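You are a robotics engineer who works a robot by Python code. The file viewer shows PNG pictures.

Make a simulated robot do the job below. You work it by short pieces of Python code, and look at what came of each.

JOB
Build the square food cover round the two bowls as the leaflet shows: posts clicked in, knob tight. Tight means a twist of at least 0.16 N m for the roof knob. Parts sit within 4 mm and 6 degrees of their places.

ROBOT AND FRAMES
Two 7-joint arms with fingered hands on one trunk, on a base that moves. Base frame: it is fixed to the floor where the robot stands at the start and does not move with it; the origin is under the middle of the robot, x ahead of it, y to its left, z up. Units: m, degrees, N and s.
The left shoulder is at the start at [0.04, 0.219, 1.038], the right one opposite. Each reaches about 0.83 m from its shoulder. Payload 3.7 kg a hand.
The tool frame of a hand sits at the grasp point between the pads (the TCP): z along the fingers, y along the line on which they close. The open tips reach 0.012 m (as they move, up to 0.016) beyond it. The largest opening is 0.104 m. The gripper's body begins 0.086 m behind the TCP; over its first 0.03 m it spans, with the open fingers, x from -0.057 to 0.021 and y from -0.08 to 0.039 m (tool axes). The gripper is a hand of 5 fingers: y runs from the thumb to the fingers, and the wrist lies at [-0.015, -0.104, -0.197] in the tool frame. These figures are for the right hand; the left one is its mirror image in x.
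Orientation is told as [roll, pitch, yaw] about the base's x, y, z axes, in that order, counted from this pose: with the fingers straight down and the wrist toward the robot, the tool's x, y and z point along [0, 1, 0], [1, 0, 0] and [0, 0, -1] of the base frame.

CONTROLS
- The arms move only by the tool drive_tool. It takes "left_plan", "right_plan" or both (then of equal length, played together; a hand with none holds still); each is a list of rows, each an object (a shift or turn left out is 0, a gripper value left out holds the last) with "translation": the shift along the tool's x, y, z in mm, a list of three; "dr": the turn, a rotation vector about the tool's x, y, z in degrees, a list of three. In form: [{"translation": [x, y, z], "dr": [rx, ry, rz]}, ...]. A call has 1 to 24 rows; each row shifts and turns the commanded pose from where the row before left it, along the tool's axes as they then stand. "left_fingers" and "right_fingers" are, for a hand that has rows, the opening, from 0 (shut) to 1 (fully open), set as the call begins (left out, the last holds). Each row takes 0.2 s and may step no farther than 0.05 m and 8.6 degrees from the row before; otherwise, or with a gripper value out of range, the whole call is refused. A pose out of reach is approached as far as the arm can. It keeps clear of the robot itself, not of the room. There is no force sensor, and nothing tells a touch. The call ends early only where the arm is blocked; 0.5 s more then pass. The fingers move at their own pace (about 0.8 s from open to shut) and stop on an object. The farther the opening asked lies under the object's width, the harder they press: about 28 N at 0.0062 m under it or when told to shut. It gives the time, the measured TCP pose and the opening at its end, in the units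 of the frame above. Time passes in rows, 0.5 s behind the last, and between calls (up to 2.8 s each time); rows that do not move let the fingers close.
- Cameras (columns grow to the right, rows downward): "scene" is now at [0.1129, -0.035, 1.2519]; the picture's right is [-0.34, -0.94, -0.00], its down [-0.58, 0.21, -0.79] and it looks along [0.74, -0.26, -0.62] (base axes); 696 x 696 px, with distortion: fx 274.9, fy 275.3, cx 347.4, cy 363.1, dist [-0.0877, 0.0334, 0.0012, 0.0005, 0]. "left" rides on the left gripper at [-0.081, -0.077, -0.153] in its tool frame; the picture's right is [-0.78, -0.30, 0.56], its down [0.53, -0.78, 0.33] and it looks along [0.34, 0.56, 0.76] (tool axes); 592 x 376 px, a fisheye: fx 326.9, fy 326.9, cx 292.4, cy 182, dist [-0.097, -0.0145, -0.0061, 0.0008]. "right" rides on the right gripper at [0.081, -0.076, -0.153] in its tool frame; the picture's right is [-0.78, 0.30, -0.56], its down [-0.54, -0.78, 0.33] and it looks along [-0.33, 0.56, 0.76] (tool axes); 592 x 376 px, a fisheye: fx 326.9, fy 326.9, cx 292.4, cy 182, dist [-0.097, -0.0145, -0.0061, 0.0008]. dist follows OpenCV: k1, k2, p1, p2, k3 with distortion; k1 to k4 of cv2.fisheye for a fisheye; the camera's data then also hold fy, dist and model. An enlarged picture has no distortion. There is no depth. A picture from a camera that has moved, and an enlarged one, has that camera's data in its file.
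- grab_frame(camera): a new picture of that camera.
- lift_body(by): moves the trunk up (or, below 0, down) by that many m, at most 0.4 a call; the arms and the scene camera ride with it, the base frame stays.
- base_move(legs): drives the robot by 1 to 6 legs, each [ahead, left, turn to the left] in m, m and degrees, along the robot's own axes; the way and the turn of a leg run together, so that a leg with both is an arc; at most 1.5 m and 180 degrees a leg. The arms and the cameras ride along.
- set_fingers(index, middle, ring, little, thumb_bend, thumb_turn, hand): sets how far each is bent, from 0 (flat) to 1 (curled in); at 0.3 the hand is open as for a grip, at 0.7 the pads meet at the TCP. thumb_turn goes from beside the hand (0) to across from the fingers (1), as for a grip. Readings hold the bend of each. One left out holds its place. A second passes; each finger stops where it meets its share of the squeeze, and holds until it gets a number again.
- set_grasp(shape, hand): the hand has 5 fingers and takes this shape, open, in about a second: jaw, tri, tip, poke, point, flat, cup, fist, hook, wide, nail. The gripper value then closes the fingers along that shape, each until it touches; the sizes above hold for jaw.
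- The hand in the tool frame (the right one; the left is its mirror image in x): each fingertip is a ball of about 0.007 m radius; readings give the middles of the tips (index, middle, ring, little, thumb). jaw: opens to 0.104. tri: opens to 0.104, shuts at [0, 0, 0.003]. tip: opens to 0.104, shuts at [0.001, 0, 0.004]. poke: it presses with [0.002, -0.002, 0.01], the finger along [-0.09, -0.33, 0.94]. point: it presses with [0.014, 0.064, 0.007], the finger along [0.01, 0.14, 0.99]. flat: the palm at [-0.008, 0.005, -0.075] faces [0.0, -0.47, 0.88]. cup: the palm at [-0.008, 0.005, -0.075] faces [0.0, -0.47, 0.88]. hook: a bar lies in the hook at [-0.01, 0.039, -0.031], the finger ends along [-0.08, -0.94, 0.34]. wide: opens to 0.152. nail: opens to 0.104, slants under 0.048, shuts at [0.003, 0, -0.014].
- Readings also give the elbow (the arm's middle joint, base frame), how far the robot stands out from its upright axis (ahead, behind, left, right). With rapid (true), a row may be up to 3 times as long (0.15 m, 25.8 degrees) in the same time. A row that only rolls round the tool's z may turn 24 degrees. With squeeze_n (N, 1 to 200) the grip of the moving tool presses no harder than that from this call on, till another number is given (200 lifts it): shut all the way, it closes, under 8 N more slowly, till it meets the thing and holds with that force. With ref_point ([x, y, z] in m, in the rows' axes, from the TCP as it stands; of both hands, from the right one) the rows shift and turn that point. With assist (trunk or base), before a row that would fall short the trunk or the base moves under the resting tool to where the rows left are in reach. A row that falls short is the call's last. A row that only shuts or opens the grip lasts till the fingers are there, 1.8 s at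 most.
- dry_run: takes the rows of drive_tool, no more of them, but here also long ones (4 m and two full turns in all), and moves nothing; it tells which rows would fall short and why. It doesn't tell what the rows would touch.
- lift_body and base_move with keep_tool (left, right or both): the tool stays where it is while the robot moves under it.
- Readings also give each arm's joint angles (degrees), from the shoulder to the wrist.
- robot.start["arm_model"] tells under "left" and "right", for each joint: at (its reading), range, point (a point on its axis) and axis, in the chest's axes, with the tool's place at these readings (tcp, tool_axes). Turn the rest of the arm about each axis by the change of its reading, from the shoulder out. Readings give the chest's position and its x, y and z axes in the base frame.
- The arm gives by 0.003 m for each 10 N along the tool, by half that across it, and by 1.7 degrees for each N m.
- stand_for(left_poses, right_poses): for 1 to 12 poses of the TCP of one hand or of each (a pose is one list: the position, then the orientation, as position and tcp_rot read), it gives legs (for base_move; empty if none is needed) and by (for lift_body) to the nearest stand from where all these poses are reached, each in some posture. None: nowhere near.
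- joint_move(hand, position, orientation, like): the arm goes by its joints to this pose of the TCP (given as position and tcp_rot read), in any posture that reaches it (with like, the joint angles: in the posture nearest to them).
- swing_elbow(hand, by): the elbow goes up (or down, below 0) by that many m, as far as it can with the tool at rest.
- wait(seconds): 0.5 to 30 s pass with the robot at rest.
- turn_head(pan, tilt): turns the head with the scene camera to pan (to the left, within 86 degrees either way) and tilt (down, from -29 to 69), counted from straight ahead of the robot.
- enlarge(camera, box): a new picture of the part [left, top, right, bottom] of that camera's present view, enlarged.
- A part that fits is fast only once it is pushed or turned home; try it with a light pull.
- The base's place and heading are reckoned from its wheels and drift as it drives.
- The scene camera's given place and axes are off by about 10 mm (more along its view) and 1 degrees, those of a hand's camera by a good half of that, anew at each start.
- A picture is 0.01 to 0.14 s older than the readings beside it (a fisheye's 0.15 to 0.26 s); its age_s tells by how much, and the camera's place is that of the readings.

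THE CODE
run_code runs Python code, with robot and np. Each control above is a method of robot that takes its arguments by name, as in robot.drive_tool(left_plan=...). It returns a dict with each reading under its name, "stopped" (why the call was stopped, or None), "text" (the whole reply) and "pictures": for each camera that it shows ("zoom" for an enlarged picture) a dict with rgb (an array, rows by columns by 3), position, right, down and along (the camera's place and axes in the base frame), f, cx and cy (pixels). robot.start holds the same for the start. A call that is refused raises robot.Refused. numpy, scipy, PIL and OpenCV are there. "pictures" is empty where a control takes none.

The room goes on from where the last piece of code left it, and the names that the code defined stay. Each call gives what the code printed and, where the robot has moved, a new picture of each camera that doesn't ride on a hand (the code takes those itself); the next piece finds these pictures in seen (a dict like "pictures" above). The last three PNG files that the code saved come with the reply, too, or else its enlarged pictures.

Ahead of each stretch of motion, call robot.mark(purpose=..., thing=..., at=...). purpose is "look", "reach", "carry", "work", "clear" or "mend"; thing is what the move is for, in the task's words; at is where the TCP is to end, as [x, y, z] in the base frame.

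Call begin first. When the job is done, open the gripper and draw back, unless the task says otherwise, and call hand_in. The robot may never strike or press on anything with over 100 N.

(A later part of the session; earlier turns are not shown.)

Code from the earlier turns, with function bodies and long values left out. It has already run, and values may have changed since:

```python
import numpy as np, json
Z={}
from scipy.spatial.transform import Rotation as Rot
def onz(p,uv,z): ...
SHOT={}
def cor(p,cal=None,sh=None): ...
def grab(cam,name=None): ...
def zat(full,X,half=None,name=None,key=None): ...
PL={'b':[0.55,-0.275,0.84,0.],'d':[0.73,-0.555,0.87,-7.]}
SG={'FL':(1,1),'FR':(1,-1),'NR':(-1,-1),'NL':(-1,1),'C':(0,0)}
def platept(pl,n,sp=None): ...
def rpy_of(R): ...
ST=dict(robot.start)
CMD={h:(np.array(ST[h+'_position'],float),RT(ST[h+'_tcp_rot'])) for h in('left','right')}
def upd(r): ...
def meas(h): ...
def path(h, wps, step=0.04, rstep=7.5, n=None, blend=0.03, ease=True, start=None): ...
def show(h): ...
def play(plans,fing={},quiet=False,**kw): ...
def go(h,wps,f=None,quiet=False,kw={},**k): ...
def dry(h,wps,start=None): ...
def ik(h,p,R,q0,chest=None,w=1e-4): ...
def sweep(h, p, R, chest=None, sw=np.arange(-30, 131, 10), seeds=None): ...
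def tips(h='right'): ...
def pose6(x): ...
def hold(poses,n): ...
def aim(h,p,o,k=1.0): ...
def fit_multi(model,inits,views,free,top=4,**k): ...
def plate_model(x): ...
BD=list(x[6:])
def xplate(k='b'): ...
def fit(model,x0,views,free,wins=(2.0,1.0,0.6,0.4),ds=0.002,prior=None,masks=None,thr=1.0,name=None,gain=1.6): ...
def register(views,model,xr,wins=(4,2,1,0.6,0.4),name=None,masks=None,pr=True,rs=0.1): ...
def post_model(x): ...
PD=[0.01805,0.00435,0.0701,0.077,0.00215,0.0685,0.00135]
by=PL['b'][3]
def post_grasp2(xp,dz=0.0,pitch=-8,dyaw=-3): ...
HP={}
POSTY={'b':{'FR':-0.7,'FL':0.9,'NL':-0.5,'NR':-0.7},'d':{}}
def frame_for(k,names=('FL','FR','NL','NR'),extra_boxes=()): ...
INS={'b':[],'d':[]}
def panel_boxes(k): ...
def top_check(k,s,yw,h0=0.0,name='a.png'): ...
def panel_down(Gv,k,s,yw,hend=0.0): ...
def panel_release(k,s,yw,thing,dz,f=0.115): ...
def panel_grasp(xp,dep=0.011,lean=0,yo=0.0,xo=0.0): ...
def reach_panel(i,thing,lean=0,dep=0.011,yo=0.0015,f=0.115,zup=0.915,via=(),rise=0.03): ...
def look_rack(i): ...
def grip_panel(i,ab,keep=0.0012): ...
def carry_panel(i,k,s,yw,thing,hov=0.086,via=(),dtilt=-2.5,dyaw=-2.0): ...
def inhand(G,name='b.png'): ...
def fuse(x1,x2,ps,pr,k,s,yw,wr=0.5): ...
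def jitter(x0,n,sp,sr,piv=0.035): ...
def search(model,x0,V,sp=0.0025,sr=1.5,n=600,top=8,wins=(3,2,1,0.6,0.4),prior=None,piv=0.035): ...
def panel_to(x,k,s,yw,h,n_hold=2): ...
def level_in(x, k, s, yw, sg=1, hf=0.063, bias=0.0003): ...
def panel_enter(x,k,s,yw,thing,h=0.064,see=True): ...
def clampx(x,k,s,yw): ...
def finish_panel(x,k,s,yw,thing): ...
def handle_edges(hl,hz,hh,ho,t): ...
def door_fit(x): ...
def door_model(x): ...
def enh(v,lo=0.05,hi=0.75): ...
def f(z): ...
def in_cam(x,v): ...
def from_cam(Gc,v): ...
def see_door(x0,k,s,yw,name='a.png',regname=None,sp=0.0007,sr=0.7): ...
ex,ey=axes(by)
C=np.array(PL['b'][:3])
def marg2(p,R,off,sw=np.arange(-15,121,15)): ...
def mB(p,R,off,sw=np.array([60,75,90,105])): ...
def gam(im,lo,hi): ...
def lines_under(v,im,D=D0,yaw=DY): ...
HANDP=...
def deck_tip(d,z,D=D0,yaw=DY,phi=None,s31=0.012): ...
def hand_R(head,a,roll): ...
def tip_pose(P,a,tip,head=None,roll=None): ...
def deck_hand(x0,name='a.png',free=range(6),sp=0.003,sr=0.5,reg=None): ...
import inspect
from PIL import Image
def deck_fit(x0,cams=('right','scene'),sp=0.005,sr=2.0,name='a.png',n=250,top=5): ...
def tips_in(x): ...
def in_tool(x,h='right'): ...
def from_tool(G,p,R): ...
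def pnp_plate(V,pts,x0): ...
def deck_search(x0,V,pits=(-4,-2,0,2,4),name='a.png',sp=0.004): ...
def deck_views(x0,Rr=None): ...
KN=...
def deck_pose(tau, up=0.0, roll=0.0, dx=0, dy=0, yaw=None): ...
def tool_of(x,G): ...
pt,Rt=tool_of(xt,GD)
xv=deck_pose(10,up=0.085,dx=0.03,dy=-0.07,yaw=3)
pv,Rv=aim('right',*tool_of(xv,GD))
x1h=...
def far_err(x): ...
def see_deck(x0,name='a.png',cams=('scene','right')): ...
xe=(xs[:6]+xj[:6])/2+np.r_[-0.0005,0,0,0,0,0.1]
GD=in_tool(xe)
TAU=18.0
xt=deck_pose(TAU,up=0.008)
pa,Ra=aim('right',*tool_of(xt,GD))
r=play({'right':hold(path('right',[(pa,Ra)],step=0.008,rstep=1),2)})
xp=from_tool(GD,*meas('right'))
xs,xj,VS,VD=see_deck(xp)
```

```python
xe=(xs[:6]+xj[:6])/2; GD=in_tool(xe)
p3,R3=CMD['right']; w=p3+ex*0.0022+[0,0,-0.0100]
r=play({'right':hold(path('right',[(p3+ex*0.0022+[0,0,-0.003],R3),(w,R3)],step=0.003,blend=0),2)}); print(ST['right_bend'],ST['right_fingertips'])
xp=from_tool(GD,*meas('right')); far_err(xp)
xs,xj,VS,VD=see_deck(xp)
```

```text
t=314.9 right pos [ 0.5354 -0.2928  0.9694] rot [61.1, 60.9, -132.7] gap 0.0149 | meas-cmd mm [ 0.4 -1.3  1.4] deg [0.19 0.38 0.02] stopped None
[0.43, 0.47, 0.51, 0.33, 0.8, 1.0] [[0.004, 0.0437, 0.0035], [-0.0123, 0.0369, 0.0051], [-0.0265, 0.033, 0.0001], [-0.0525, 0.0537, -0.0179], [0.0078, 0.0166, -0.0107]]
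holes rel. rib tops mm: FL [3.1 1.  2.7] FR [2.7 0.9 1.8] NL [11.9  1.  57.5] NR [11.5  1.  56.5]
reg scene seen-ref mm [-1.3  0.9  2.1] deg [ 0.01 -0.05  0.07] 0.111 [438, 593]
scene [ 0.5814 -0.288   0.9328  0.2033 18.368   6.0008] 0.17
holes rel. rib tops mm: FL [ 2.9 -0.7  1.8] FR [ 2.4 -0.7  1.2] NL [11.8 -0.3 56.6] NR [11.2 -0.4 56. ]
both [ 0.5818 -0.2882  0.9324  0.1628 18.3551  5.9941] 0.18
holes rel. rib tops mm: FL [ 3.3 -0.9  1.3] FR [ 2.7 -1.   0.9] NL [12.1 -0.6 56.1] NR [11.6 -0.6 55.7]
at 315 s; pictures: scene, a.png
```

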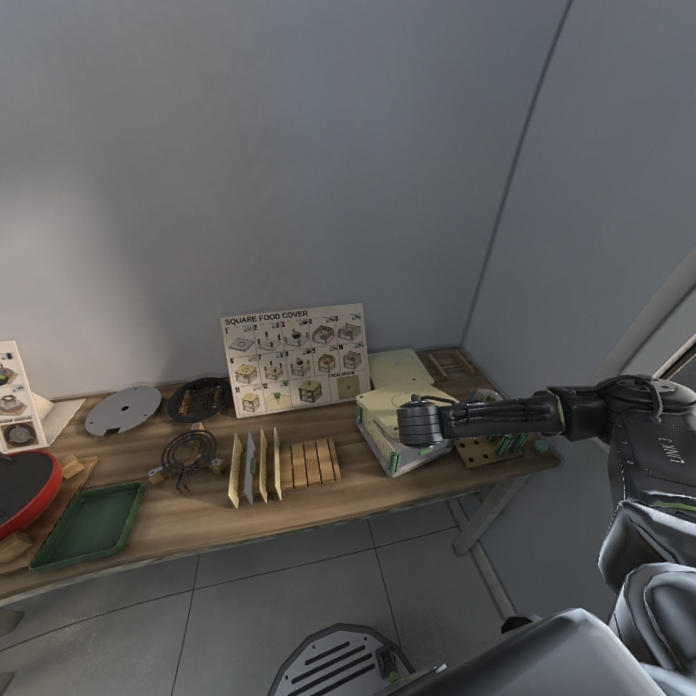

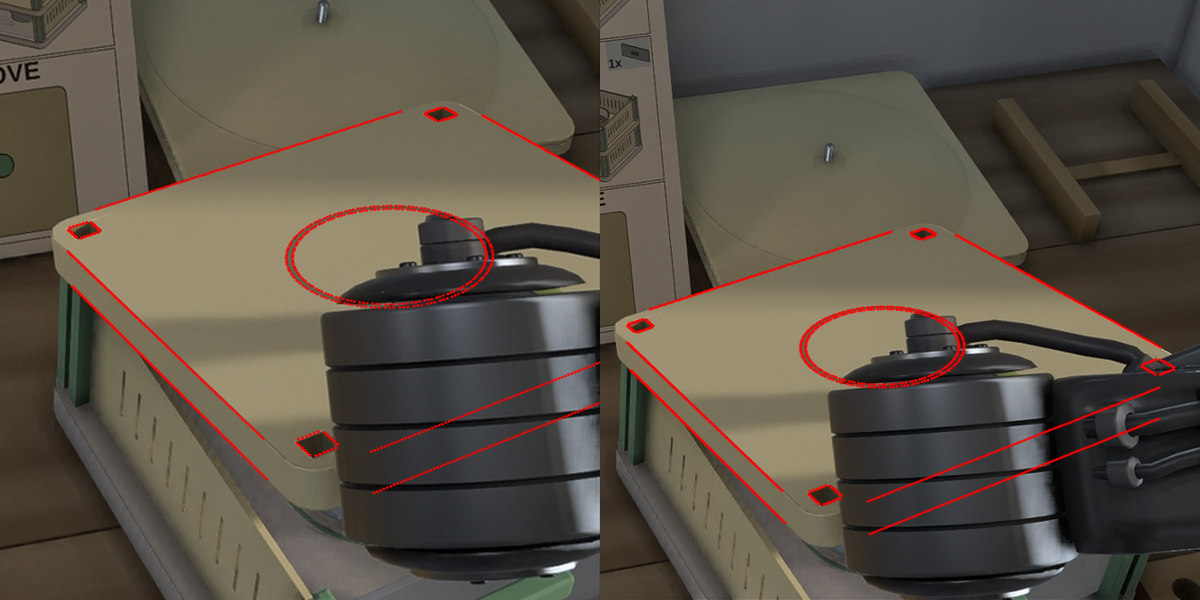

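```python
def door_rel(P):
    P=np.atleast_2d(P); return np.c_[(P-C)@ex+0.1,(P-C)@ey,P[:,2]-0.8887]*1e3
robot.mark(purpose='carry',thing='deck',at=[0.47,-0.30,0.92])
r=upd(robot.set_fingers(thumb_bend=0.6,index=0.42,middle=0.46,ring=0.49,little=0.42,hand='right')); show('right'); print(ST['right_bend'],ST['right_fingertips'])
p,R=meas('right'); print('tips d,s,z\n',door_rel(tips()).round(1)); print('knuckles\n',door_rel(p+KN@R.T).round(1))
xs,xj,VS,VD=see_deck(xs); tips_in(xj)
Rr=grab('right'); Image.fromarray(np.clip(Rr['rgb']*1.1,0,255).astype(np.uint8)).resize((1184,752)).save('b.png')
```

```text
t=316.2 right pos [ 0.5352 -0.2924  0.9685] rot [61.3, 61.0, -132.5] gap 0.0398 | meas-cmd mm [ 0.2 -0.9  0.5] deg [0.2  0.24 0.05] stopped None
[0.44, 0.48, 0.49, 0.42, 0.61, 1.0] [[0.0045, 0.0419, 0.0036], [-0.0133, 0.0357, 0.0041], [-0.0269, 0.035, 0.0001], [-0.0422, 0.045, -0.0125], [-0.0026, -0.013, 0.0003]]
tips d,s,z
 [[ 52.5 -18.7  44.2]
 [ 59.8  -1.5  42. ]
 [ 60.   12.   37.7]
 [ 49.   26.9  25.4]
 [ 71.4   6.3  90. ]]
knuckles
 [[ 15.  -14.8  37.7]
 [ 18.4   0.4  26.1]
 [ 21.5  18.1  21.8]
 [ 14.3  37.3  14.3]
 [ 43.4  27.3  13.9]
 [-22.9   3.1  56. ]
 [-10.4  58.4  35.2]
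 [-57.5  14.2  81.2]
 [-37.6  81.   48.5]]
reg scene seen-ref mm [-1.9  1.2  3.4] deg [-0.07 -0.03  0.08] 0.122 [424, 575]
scene [ 0.5796 -0.2873  0.9349  0.4565 19.197   6.4178] 0.236
holes rel. rib tops mm: FL [0.1 0.8 3.2] FR [0.6 0.8 1.9] NL [ 9.8 -0.  60.4] NR [10.2 -0.1 59.1]
both [ 0.5804 -0.2879  0.9338  0.3902 18.9781  6.536 ] 0.233
holes rel. rib tops mm: FL [0.7 0.3 2.2] FR [1.6 0.2 1.1] NL [10.2 -0.9 58.8] NR [11.  -1.  57.7]
i [ 44.8 -18.  -19.8]  m [ 52.5  -0.9 -19.6]  r [ 54.2  12.7 -23.6]  l [ 47.9  27.5 -38.9]  t [47.9  7.2 29.5]
at 316 s; pictures: scene, a.png, b.png
```

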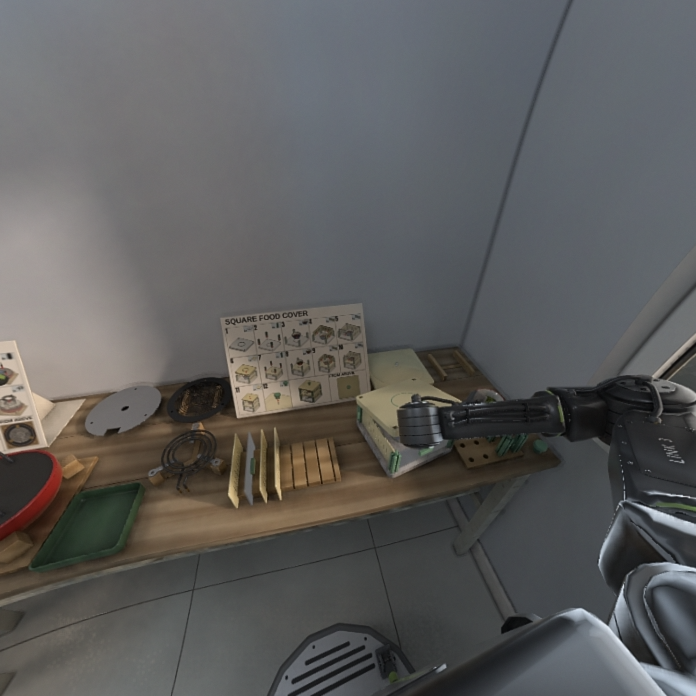

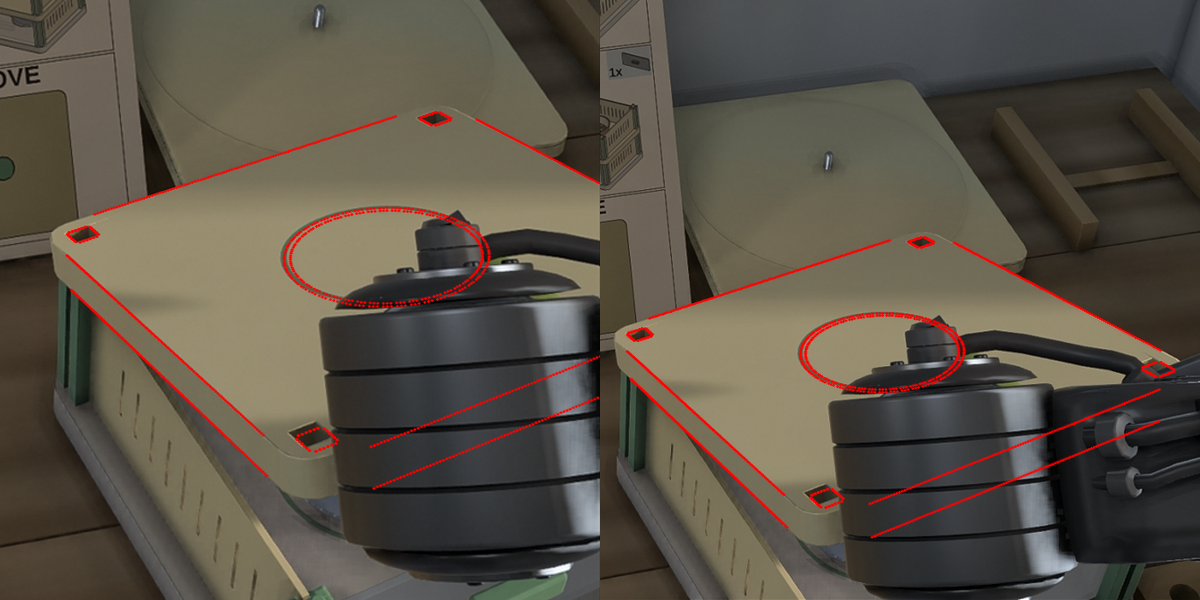

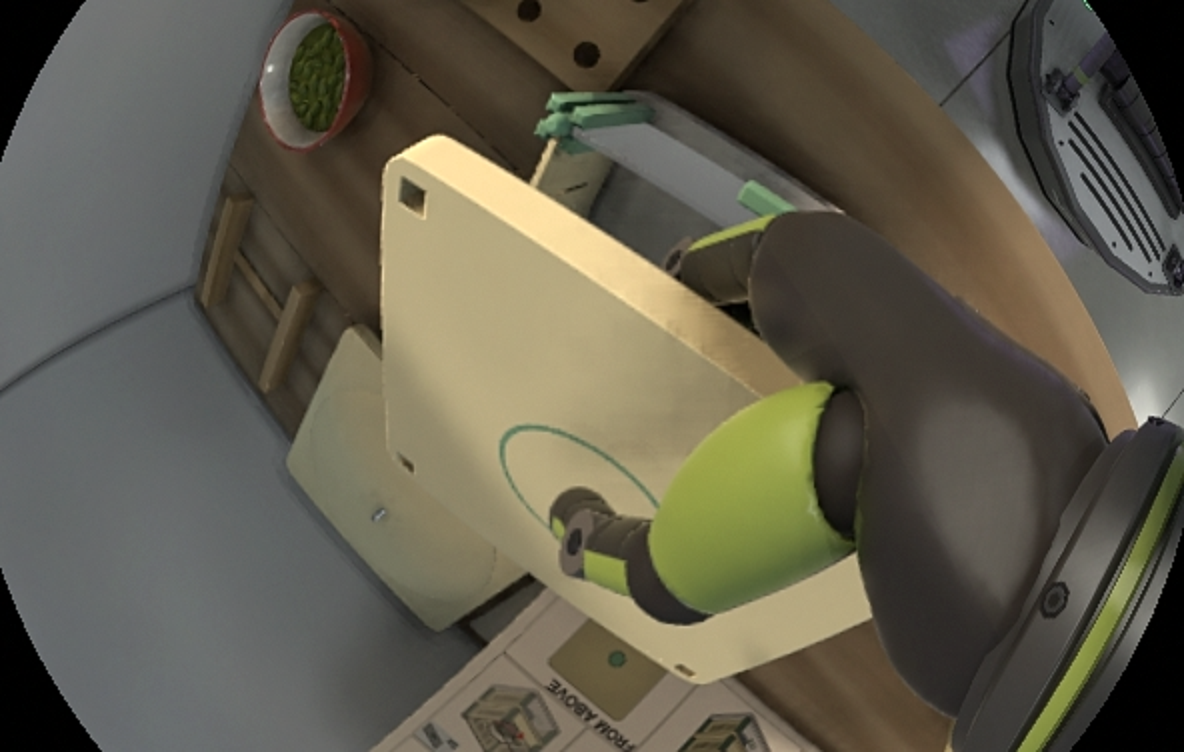

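```python
p4,R4=CMD['right']; mv=lambda d,z:(p4+ex*d/1000+[0,0,z/1000],R4)
r=play({'right':hold(path('right',[mv(-45,-9),mv(-52,-25)],step=0.008,blend=0.006),1)}); print(ST['right_bend'],ST['right_fingertips'])
print('tips d,s,z\n',door_rel(tips()).round(1))
x0=deck_pose(7.5); xs,xj,VS,VD=see_deck(x0); tips_in(xj)
Rr=grab('right'); Image.fromarray(np.clip(Rr['rgb']*1.1,0,255).astype(np.uint8)).resize((1184,752)).save('b.png')
```

```text
t=318.7 right pos [ 0.4823 -0.2985  0.9429] rot [61.3, 61.0, -132.5] gap 0.0384 | meas-cmd mm [-1.  -1.4 -0.1] deg [0.2  0.24 0.05] stopped None
[0.44, 0.46, 0.49, 0.42, 0.61, 1.0] [[0.001, 0.0404, 0.0035], [-0.0116, 0.0378, 0.005], [-0.0269, 0.035, 0.0001], [-0.0422, 0.045, -0.0125], [-0.0026, -0.013, 0.0003]]
tips d,s,z
 [[  0.6 -15.6  18.5]
 [  6.2  -4.4  15. ]
 [  6.8  11.6  12.1]
 [ -4.2  26.5  -0.2]
 [ 18.1   5.8  64.4]]
reg scene seen-ref mm [-2.1  1.3  3.8] deg [-0.07 -0.03  0.06] 0.149 [421, 574]
scene [ 0.576  -0.2895  0.9098 -0.0162  6.1602  5.1682] 0.137
holes rel. rib tops mm: FL [ 5.8 -3.  -4.1] FR [ 2.9 -3.  -4.1] NL [ 6.8 -0.1 14.5] NR [ 3.9 -0.1 14.6]
both [ 0.5749 -0.2888  0.9113  0.2434  6.0345  5.2536] 0.161
holes rel. rib tops mm: FL [ 4.8 -1.9 -2.1] FR [ 2.1 -1.9 -2.8] NL [ 5.7  0.7 16.2] NR [ 3.   0.7 15.5]
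i [ -3.7 -16.6 -15.1]  m [  2.   -5.3 -18. ]  r [  2.7  10.7 -20.9]  l [ -7.2  25.3 -34.4]  t [ 8.6  5.3 32.3]
at 319 s; pictures: scene, a.png, b.png
```

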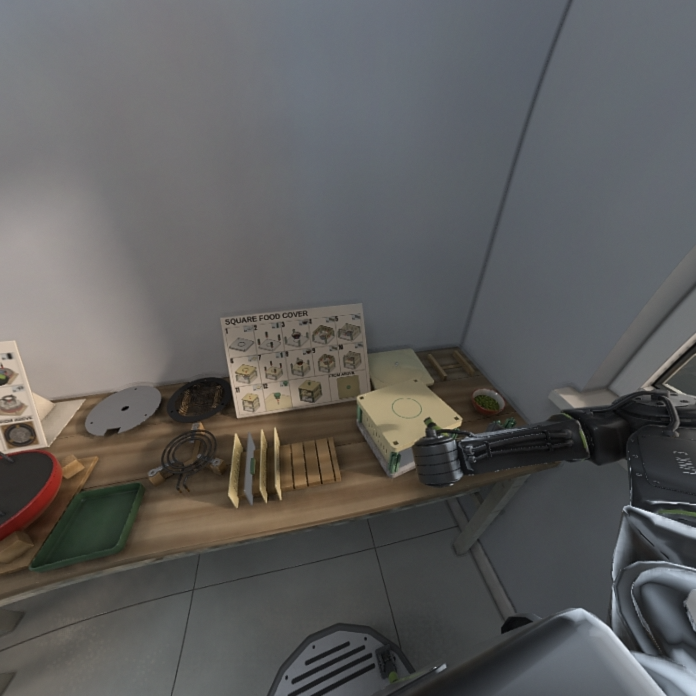

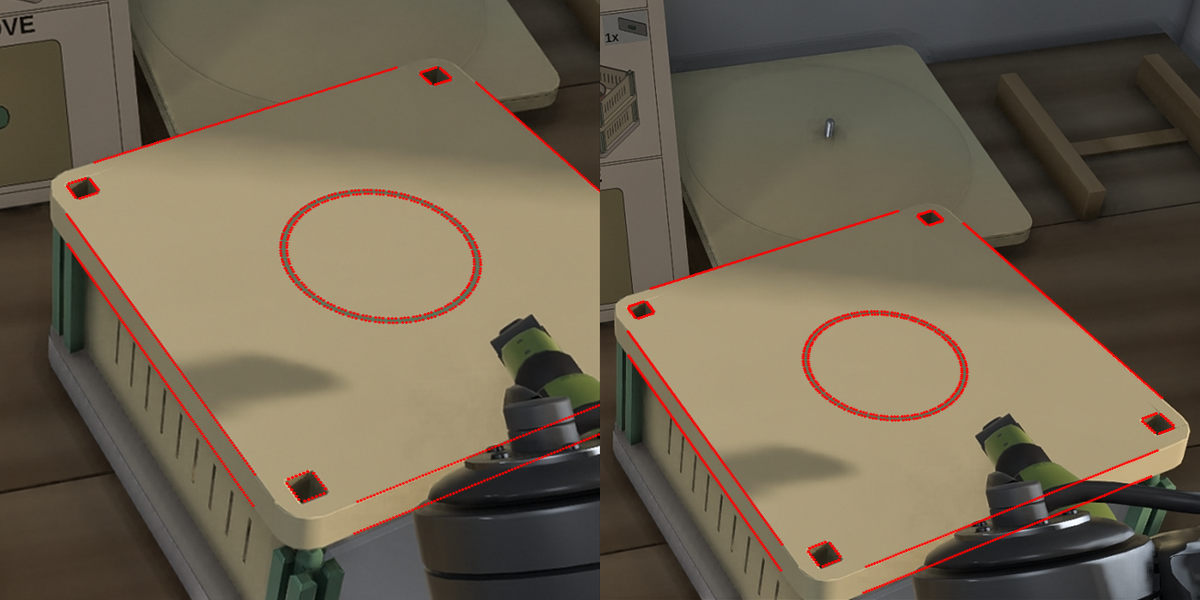

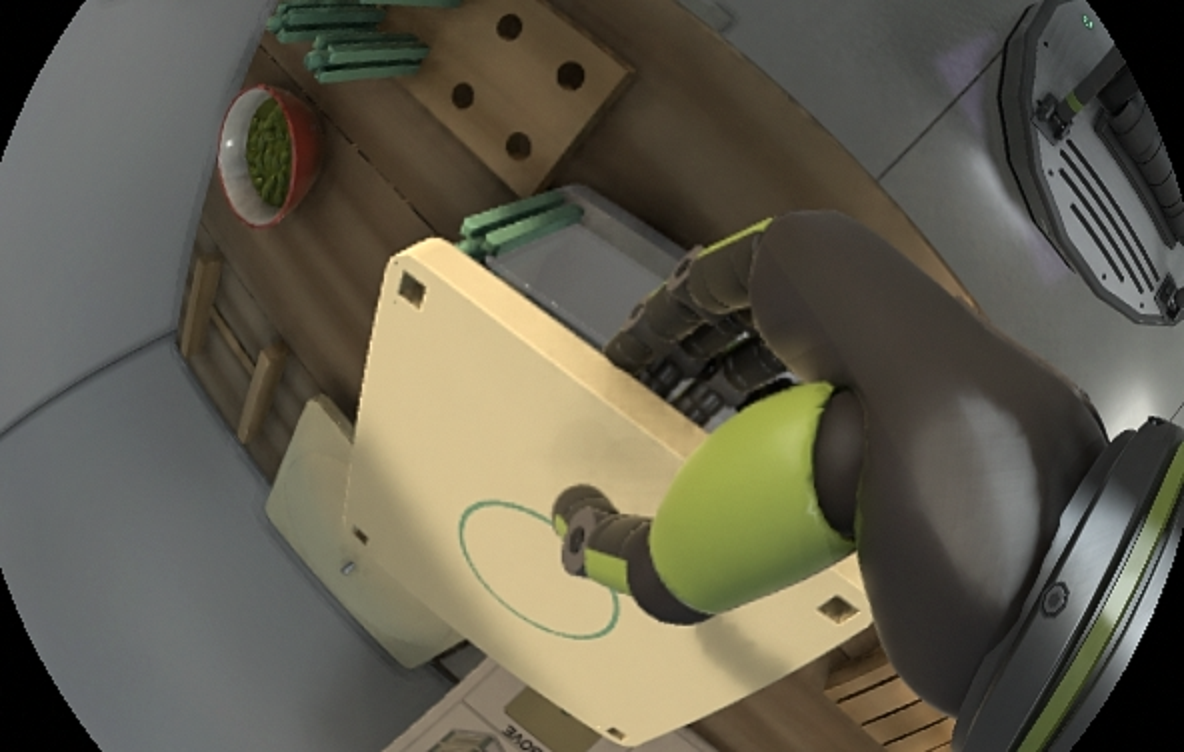

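```python
r=play({'right':path('right',[mv(-53.5,-33),mv(-54.5,-42),mv(-54.5,-52)],step=0.004,blend=0.004)},quiet=True); show('right')
robot.mark(purpose='clear',thing='deck',at=[float(v) for v in mv(-95,-40)[0]])
r=go('right',[mv(-68,-54),mv(-95,-40)],step=0.015,blend=0.01); print(ST['right_joint angles'])
S=grab('scene'); SHOT.pop(S['shot'],None)
x0=np.r_[PL['b'][0],PL['b'][1],0.9047,0,0,by,BD]; VD=[zat(S,np.r_[C[:2],0.89]+ex*a+ey*b) for a,b in((0.02,0.03),(-0.02,-0.02))]
xs,info=fit(plate_model,x0,VD,range(6),wins=(3,2,1,0.6,0.4),name='a.png',gain=1.0); print(xs[:6],info); far_err(xs)
Rr=grab('right'); Image.fromarray(np.clip(Rr['rgb']*1.1,0,255).astype(np.uint8)).resize((1184,752)).save('b.png')
```

```text
t=321.1 right pos [ 0.4785 -0.2972  0.9169] rot [61.1, 60.9, -132.7] gap 0.0459 | meas-cmd mm [-2.3  0.2  0.9] deg [0.19 0.38 0.02] stopped None
t=323.0 right pos [ 0.4399 -0.3021  0.9285] rot [61.2, 61.0, -132.6] gap 0.0491 | meas-cmd mm [-0.7 -0.4  0.5] deg [0.23 0.28 0.03] stopped None
[64.2, 67.1, -104.7, 137.6, 14.2, -95.2, -96.6]
[ 0.57   -0.2885  0.9046 -0.0131  0.12    6.2963] {'med': 0.15, 'n': [787, 841], 'sd': array([0.0001, 0.0001, 0.0001, 0.0218, 0.0235, 0.015 ])}
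holes rel. rib tops mm: FL [ 0.4  0.4 -0.3] FR [ 1.   0.4 -0.3] NL [ 0.4 -0.2  0. ] NR [ 0.9 -0.2  0.1]
at 323 s; pictures: scene, a.png, b.png
```

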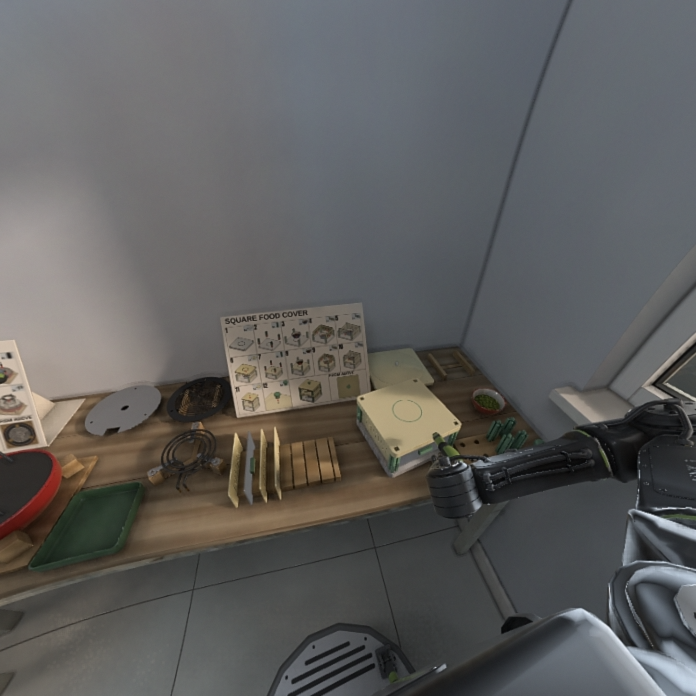

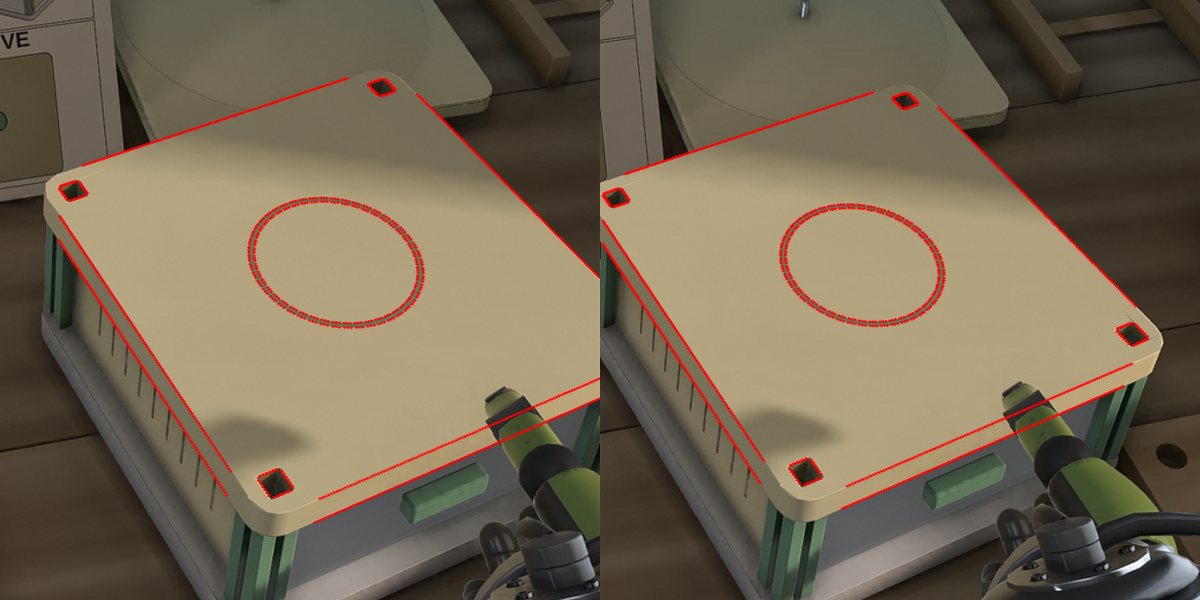

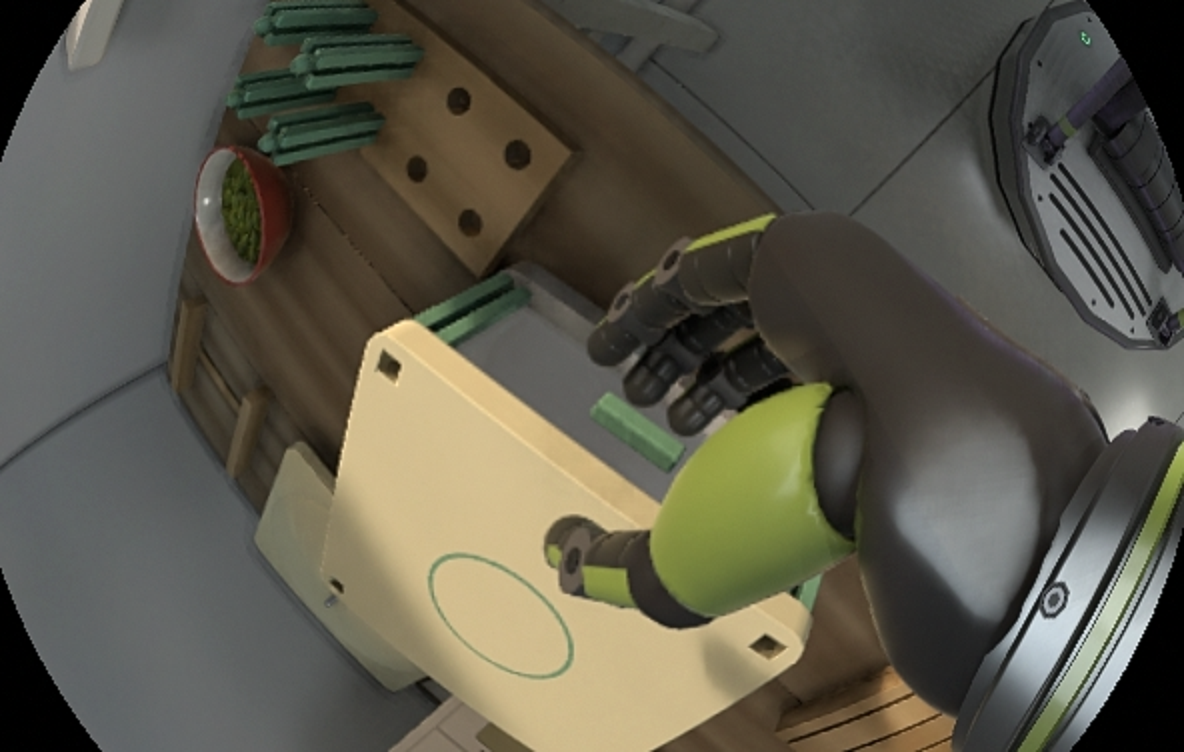

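```python
xdeck=xs.copy()
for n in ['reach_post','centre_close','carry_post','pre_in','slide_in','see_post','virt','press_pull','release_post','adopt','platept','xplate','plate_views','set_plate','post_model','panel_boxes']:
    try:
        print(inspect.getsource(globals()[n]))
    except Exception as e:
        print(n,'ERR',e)
```

```text
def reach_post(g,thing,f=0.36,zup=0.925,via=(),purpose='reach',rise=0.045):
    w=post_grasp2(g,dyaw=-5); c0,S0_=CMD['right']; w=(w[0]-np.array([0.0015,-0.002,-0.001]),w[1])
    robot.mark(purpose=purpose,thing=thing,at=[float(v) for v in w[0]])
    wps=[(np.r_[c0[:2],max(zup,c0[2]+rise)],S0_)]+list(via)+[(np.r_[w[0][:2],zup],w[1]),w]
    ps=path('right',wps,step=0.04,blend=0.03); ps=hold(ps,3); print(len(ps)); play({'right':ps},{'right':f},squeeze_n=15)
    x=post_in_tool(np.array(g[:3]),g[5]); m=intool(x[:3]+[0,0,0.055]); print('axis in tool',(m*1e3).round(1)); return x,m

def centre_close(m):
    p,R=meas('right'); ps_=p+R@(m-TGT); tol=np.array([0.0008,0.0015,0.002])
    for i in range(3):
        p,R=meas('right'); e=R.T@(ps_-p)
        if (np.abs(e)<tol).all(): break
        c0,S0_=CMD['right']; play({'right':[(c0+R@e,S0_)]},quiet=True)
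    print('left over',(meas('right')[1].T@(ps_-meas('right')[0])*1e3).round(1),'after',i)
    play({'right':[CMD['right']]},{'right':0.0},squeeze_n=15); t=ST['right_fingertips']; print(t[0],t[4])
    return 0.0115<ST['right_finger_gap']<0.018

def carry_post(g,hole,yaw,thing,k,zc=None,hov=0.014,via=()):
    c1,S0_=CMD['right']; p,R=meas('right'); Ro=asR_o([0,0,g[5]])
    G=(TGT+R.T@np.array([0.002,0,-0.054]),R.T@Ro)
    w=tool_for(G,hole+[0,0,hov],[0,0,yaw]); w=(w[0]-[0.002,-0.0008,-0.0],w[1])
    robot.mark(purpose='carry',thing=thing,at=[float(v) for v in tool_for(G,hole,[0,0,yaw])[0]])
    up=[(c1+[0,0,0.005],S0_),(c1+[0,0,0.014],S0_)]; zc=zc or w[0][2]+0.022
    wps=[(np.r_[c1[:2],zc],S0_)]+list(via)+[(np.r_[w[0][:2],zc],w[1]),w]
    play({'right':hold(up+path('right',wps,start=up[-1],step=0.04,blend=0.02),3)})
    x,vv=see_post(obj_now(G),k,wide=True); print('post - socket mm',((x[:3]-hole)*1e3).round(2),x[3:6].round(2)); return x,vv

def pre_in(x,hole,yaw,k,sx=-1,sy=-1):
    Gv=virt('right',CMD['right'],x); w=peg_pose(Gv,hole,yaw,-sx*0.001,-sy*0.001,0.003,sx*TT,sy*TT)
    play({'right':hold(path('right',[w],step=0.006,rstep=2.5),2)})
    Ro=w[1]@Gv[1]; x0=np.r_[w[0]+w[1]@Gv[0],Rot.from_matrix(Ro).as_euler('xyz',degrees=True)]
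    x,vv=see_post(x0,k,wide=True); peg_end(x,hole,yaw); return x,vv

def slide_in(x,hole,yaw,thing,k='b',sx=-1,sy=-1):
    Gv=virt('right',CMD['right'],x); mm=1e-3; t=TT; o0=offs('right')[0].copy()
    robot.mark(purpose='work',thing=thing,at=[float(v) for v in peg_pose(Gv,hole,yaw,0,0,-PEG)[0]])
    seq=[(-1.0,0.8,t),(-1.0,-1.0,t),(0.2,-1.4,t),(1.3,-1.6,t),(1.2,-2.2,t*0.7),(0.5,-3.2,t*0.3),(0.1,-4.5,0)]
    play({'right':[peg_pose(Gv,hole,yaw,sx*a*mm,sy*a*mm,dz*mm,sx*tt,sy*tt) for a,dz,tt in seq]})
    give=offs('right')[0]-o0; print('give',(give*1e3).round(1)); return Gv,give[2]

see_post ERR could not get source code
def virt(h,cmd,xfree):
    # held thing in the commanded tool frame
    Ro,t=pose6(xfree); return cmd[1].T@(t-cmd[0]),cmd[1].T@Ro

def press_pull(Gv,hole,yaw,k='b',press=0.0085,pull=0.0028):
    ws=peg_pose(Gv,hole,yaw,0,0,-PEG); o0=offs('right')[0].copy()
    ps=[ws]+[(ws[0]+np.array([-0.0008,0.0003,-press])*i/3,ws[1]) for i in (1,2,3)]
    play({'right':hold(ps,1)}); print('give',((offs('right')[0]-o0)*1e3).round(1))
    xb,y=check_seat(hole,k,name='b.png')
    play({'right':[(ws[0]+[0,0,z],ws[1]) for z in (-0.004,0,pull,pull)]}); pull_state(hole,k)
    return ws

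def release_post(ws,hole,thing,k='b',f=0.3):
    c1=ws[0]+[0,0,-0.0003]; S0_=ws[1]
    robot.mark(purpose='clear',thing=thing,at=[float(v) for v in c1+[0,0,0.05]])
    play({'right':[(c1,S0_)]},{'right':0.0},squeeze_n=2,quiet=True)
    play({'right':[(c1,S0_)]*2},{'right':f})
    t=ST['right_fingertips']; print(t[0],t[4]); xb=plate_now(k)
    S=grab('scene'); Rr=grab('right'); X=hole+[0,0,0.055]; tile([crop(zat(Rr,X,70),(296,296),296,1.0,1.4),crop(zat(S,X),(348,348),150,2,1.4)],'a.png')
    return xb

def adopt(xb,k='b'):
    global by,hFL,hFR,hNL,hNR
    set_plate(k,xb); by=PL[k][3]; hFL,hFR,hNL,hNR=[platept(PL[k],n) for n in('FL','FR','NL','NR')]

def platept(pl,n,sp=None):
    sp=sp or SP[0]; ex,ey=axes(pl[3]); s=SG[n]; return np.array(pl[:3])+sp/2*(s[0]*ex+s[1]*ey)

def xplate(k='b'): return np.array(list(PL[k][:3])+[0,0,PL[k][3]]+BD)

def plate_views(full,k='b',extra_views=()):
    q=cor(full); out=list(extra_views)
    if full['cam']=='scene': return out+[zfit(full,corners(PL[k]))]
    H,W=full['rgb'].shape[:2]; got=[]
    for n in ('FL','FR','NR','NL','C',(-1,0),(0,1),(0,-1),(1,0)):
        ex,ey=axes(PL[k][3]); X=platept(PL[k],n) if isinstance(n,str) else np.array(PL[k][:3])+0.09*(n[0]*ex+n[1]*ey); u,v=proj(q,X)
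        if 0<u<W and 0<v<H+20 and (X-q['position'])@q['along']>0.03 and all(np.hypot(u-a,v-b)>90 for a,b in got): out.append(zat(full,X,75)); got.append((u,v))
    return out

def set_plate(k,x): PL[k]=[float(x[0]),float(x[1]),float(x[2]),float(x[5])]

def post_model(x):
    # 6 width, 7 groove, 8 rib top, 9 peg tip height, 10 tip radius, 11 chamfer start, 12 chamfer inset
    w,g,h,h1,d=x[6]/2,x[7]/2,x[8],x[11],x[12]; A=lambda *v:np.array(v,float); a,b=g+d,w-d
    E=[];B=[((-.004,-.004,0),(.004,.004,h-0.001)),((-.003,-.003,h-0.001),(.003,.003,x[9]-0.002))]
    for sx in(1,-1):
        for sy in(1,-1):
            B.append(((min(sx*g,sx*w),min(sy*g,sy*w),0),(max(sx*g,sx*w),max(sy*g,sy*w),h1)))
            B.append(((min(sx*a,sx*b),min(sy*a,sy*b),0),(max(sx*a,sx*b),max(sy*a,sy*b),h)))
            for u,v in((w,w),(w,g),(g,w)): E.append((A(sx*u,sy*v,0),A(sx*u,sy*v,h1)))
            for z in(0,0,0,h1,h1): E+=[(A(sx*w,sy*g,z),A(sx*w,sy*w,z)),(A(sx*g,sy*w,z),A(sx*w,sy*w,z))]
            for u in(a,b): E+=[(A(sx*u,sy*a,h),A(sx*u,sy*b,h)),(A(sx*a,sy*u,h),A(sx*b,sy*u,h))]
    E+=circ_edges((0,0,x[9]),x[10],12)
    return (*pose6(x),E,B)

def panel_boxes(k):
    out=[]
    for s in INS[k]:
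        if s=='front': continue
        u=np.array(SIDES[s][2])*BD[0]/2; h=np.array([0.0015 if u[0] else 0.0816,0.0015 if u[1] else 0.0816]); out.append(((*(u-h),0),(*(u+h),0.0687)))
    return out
at 323 s; pictures: none, as the robot has not moved
```

```python
print(PL,POSTY,PD,SG,INS)
print({k:np.round(v,4) for k,v in HP.items()})
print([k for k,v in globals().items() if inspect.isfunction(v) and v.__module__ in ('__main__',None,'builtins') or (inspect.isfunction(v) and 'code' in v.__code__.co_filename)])
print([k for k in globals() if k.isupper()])
```

```text
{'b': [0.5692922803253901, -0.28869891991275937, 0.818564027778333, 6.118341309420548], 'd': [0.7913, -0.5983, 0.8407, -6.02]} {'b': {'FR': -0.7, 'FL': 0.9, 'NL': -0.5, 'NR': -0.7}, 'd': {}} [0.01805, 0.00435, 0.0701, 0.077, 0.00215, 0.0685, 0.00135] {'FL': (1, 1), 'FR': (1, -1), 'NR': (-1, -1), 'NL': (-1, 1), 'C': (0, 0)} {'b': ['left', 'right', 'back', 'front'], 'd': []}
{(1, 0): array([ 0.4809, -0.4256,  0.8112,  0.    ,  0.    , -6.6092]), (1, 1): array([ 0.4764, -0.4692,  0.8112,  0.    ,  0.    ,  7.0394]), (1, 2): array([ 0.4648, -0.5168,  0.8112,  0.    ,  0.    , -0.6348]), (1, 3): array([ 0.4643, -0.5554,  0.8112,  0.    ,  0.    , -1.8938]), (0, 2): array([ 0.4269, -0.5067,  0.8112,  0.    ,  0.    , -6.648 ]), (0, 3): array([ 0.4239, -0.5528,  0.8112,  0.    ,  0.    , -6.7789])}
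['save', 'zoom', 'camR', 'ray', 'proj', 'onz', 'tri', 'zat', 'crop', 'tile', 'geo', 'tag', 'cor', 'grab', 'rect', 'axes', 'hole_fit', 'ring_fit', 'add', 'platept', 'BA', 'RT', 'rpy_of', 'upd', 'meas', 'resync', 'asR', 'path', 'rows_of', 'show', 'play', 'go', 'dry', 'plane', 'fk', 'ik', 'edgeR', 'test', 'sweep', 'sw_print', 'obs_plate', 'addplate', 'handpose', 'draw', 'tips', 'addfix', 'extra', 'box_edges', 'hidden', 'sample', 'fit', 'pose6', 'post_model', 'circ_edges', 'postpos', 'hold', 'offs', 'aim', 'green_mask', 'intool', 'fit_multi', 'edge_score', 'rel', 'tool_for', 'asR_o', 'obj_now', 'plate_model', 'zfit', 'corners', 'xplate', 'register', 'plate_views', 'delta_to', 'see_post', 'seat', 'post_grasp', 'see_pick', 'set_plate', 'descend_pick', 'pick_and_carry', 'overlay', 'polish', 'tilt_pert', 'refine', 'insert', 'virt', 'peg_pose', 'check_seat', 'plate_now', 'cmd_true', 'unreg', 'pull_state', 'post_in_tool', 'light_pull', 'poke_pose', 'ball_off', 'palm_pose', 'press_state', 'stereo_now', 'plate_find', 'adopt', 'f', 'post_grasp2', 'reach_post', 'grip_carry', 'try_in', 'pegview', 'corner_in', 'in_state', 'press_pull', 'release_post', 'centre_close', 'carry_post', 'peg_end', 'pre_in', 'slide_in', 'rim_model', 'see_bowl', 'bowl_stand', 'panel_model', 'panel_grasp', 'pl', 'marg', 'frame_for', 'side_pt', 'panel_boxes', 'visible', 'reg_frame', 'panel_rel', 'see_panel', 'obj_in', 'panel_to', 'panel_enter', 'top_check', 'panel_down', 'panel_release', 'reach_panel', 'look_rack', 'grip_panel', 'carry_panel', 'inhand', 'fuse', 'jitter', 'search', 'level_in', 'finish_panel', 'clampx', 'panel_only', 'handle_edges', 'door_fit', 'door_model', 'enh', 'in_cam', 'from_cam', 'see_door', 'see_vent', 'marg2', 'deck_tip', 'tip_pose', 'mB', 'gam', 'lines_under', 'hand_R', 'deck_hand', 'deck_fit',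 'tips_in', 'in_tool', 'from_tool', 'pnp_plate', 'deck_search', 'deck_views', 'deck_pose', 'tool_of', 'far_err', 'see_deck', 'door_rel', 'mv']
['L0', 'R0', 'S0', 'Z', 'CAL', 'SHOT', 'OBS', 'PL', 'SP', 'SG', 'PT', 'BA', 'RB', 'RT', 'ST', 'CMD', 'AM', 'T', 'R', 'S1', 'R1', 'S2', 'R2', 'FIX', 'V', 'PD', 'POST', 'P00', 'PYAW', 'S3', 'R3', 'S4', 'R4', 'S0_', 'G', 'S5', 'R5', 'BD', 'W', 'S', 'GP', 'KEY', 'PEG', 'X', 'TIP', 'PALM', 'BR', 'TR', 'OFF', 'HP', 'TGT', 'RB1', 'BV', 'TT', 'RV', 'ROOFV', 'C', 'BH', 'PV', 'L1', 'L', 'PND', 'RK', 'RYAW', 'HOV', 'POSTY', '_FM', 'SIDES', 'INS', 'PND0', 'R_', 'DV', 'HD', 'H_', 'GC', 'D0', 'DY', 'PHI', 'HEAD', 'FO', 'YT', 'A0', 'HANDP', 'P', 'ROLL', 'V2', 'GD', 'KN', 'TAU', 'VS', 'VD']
at 323 s; pictures: none, as the robot has not moved
```

```python
g=HP[0,2]; w=post_grasp2(g,dyaw=-5); print(w[0],rpy_of(w[1]))
```

```text
[ 0.4247 -0.5123  0.8701] [  0.     -8.    -11.648]
at 323 s; pictures: none, as the robot has not moved
```

```python
PL['d']=[0.5700,-0.2885,0.9046,6.3]; POSTY['d']={}
S=grab('scene'); SHOT.pop(S['shot'],None); ps=zat(S,np.array([0.45,-0.53,0.85]),58)
guess={(0,2):(0.4269,-0.5067),(0,3):(0.4225,-0.550),(1,2):(0.4716,-0.512),(1,3):(0.467,-0.555)}
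_,_,Ep,Bp=post_model(np.r_[np.zeros(6),PD])
def holder_model(x):
    E=[];B=[]
    for i in (0,1):
        for j in (0,1):
            o=np.array([i*x[6],-j*x[7],0]); E+=[(a+o,b+o) for a,b in Ep]; B+=[(tuple(np.array(lo)+o),tuple(np.array(hi)+o)) for lo,hi in Bp]
    return (*pose6(x),E,B)
inits=[np.r_[0.4269+dx,-0.5067+dy,0.8112,0,0,-6.6,0.045,0.0433] for dx in np.arange(-.003,.0031,.001) for dy in np.arange(-.003,.0031,.001)]
xhld,info=fit_multi(holder_model,inits,[ps,Z['posts_hi']],[0,1,5,6,7],wins=(1.2,0.8,0.5),top=3,name='a.png'); print(xhld,info)
Ro,t=pose6(xhld)
for i in(0,1):
    for j in(0,1): HP[i,2+j]=np.r_[t+Ro@[i*xhld[6],-j*xhld[7],0],0,0,xhld[5]]; print((i,2+j),HP[i,2+j])
for off in ([0,0,0],[0,0,-0.09]):
    print(off)
    for key in ((0,2),(1,3)):
        w=post_grasp2(HP[key],dyaw=-5); print(' pick',key,mB(w[0],w[1],off))
    for n in ('FL','FR','NL','NR'):
        w=post_grasp2(np.r_[platept(PL['d'],n),0,0,6.3],dyaw=-5); print(' place',n,mB(w[0],w[1],off))
```

```text
[ 0.4268 -0.5062  0.8112  0.      0.     -6.2626  0.0451  0.0429] {'med': 0.146, 'n': [1355, 1411], 'sd': array([0.    , 0.    , 0.0277, 0.    , 0.    ]), 'score': 0.682}
(0, 2) [ 0.4268 -0.5062  0.8112  0.      0.     -6.2626]
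(0, 3) [ 0.4221 -0.5489  0.8112  0.      0.     -6.2626]
(1, 2) [ 0.4716 -0.5112  0.8112  0.      0.     -6.2626]
(1, 3) [ 0.4669 -0.5538  0.8112  0.      0.     -6.2626]
[0, 0, 0]
 pick (0, 2) d=0.419 60:39(j1) 75:30(j1) 90:17(j1) 105:-2(j1)
 pick (1, 3) d=0.476 60:51(j1) 75:43(j1) 90:35(j1) 105:22(j1)
 place FL d=0.432 60:45(j6) 75:46(j4) 90:46(j4) 105:35(j3)
 place FR d=0.497 60:57(j6) 75:65(j4) 90:65(j4) 105:36(j3)
 place NL d=0.269 60:8(j4) 75:8(j4) 90:8(j4) 105:8(j4)
 place NR d=0.364 60:29(j4) 75:29(j4) 90:28(j1) 105:-84(j1)
[0, 0, -0.09]
 pick (0, 2) d=0.391 60:36(j4) 75:20(j1) 90:-3(j1) 105:-37(j1)
 pick (1, 3) d=0.452 60:48(j1) 75:33(j1) 90:9(j1) 105:-40(j1)
 place FL d=0.425 60:36(j6) 75:44(j6) 90:44(j4) 105:33(j3)
 place FR d=0.491 60:48(j6) 75:57(j6) 90:56(j3) 105:26(j3)
 place NL d=0.257 60:6(j4) 75:6(j4) 90:6(j4) 105:5(j3)
 place NR d=0.356 60:28(j4) 75:28(j4) 90:-34(j1) 105:-93(j1)
at 323 s; pictures: a.png
```

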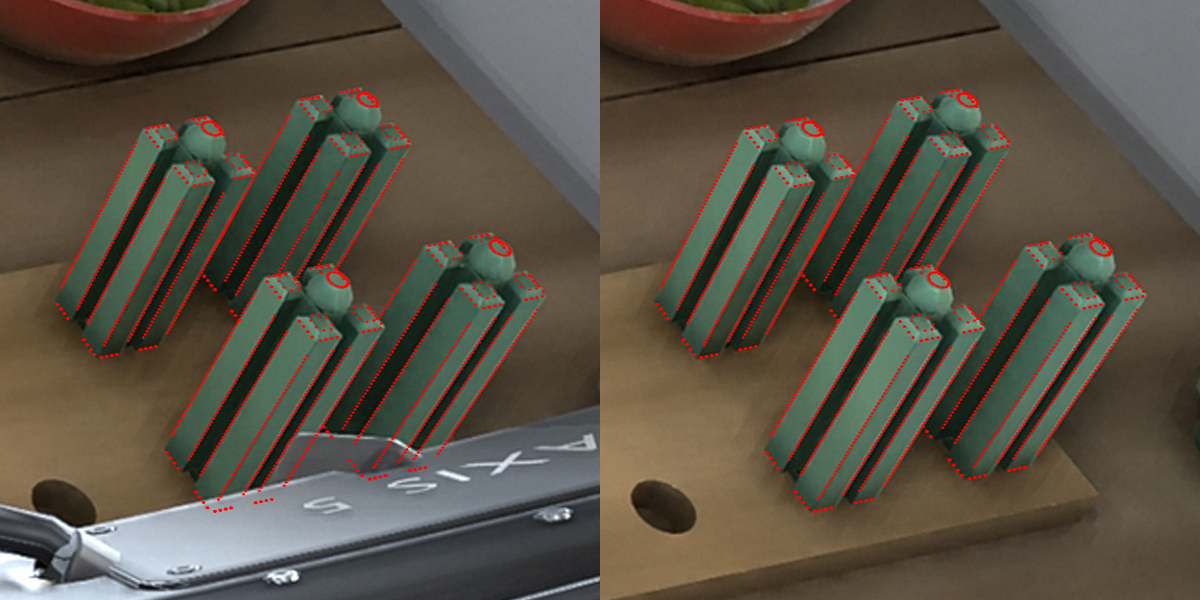

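```python
for off in ([0,0,0],[0,0,-0.09]):
    for key in ((0,3),(1,3)):
        w=post_grasp2(HP[key],dyaw=-5); d,out=sweep('right',w[0],w[1],np.array(ST['chest position'])+off,np.array([45,60,75,90]))
        print(off,key,[(s,e.round(3).tolist(),round(m)) for s,q,m,j,e in out['B']])
print(ST['right_elbow'],ST['right_joint angles'],ST['stands out'])
# wall and sill from the high scene picture
q=cor(Z['knob_hi'])
for nm,uv,zz in [('table corner',(1213-696,438),0.7995),('table edge at wall',(945-696,150),0.7995)]: print(nm,onz(q,np.array(uv,float),zz))
w=post_grasp2(HP[0,2],dyaw=-5)
r=dry('right',[(np.array([0.42,-0.33,1.0]),CMD['right'][1]),(np.r_[w[0][:2],1.04],w[1])])
print(ik('right',np.r_[w[0][:2],1.04],w[1],ST['right_joint angles'])[:3])
```

```text
[0, 0, 0] (0, 3) [(np.int64(45), [0.043, -0.393, 0.995], 50), (np.int64(60), [0.022, -0.422, 1.035], 41), (np.int64(75), [0.013, -0.449, 1.081], 31), (np.int64(90), [0.016, -0.47, 1.13], 18)]
[0, 0, 0] (1, 3) [(np.int64(45), [0.081, -0.407, 1.004], 56), (np.int64(60), [0.063, -0.435, 1.041], 51), (np.int64(75), [0.056, -0.46, 1.084], 43), (np.int64(90), [0.06, -0.478, 1.131], 35)]
[0, 0, -0.09] (0, 3) [(np.int64(45), [0.048, -0.421, 0.936], 43), (np.int64(60), [0.021, -0.445, 0.98], 36), (np.int64(75), [0.007, -0.465, 1.032], 20), (np.int64(90), [0.005, -0.478, 1.088], -3)]
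[0, 0, -0.09] (1, 3) [(np.int64(45), [0.086, -0.432, 0.945], 46), (np.int64(60), [0.062, -0.457, 0.987], 48), (np.int64(75), [0.05, -0.475, 1.036], 33), (np.int64(90), [0.049, -0.487, 1.088], 9)]
[0.2155, -0.4642, 1.1546] [64.2, 67.1, -104.7, 137.6, 14.2, -95.2, -96.6] [0.488, 0.3, 0.591, 0.568]
table corner [ 0.3531 -0.6555  0.7995]
table edge at wall [ 0.5318 -0.6759  0.7995]
right hand would fall short: row 1, 2 (row 1: joint 4 at its end (1 is at the shoulder); short by 0.035 m and 0.0 degrees; another posture of the arm reaches the last pose; with assist the robot looks for a place from which the rows are in reach)
right fingertips at the last pose, as now bent (base frame): [[0.468, -0.516, 1.041], [0.46, -0.532, 1.04], [0.453, -0.548, 1.044], [0.459, -0.564, 1.058], [0.404, -0.513, 1.033]]
(array([  15.9471,  124.8874,  -50.4391,  110.2071,  -71.5229,    8.5396, -170.    ]), np.float64(0.003929557022331943), np.float64(0.0026338101252885954))
at 323 s; pictures: scene
```

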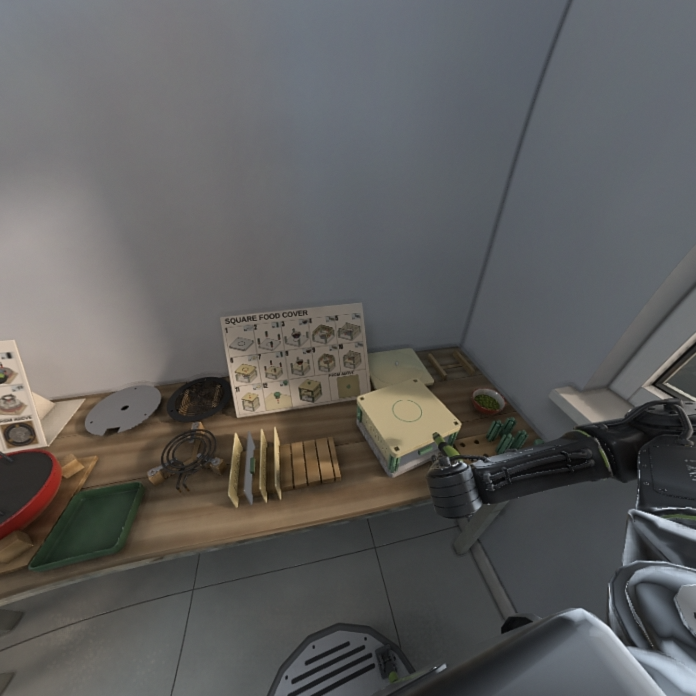

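```python
c0,Rc=CMD['right']; w=post_grasp2(HP[0,2],dyaw=-5)
def slerp(Ra,Rb,t): return Ra@Rot.from_rotvec(t*Rot.from_matrix(Ra.T@Rb).as_rotvec()).as_matrix()
wps=[(np.array([0.445,-0.37,0.965]),slerp(Rc,w[1],0.12)),(np.array([0.44,-0.46,1.01]),slerp(Rc,w[1],0.6)),(np.r_[w[0][:2],1.035],w[1])]
r=dry('right',wps)
qq=np.array(ST['right_joint angles'])
for p_,R_ in path('right',wps)[::2]:
    qq,e1,e2,pts=ik('right',p_,R_,qq); low=(p_+HANDP@R_.T); print(qq.round(0),round(e1,1),door_rel(low)[:,0].max().round(0),low[:,2].min().round(3))
```

```text
every row is in reach
right fingertips at the last pose, as now bent (base frame): [[0.468, -0.516, 1.036], [0.46, -0.531, 1.035], [0.453, -0.547, 1.039], [0.458, -0.564, 1.053], [0.404, -0.513, 1.028]]
[  65.   71. -105.  138.   13.  -92. -102.] 0.0 17.0 0.846
[  69.   86. -104.  139.   12.  -80. -124.] 0.0 2.0 0.872
[  69.   94. -103.  138.   11.  -71. -142.] 0.0 -0.0 0.885
[  67.  100. -100.  137.   11.  -62. -160.] 0.0 -6.0 0.898
[  44.  105.  -78.  134.   10.  -52. -170.] 0.0 -15.0 0.915
[  18.  114.  -59.  130.    4.  -40. -170.] 0.0 -12.0 0.934
[   9.  121.  -53.  126.   -5.  -31. -170.] 0.0 -2.0 0.954
[   5.  125.  -52.  122.  -16.  -23. -170.] 0.0 5.0 0.968
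[   3.  128.  -51.  119.  -28.  -17. -170.] 0.0 9.0 0.975
[   3.  129.  -51.  115.  -42.  -10. -170.] 0.0 11.0 0.987
[   6.  129.  -50.  112.  -57.   -3. -170.] 0.0 10.0 1.002
[  14.  125.  -50.  110.  -71.    7. -170.] 0.0 7.0 1.015
at 323 s; pictures: scene
```

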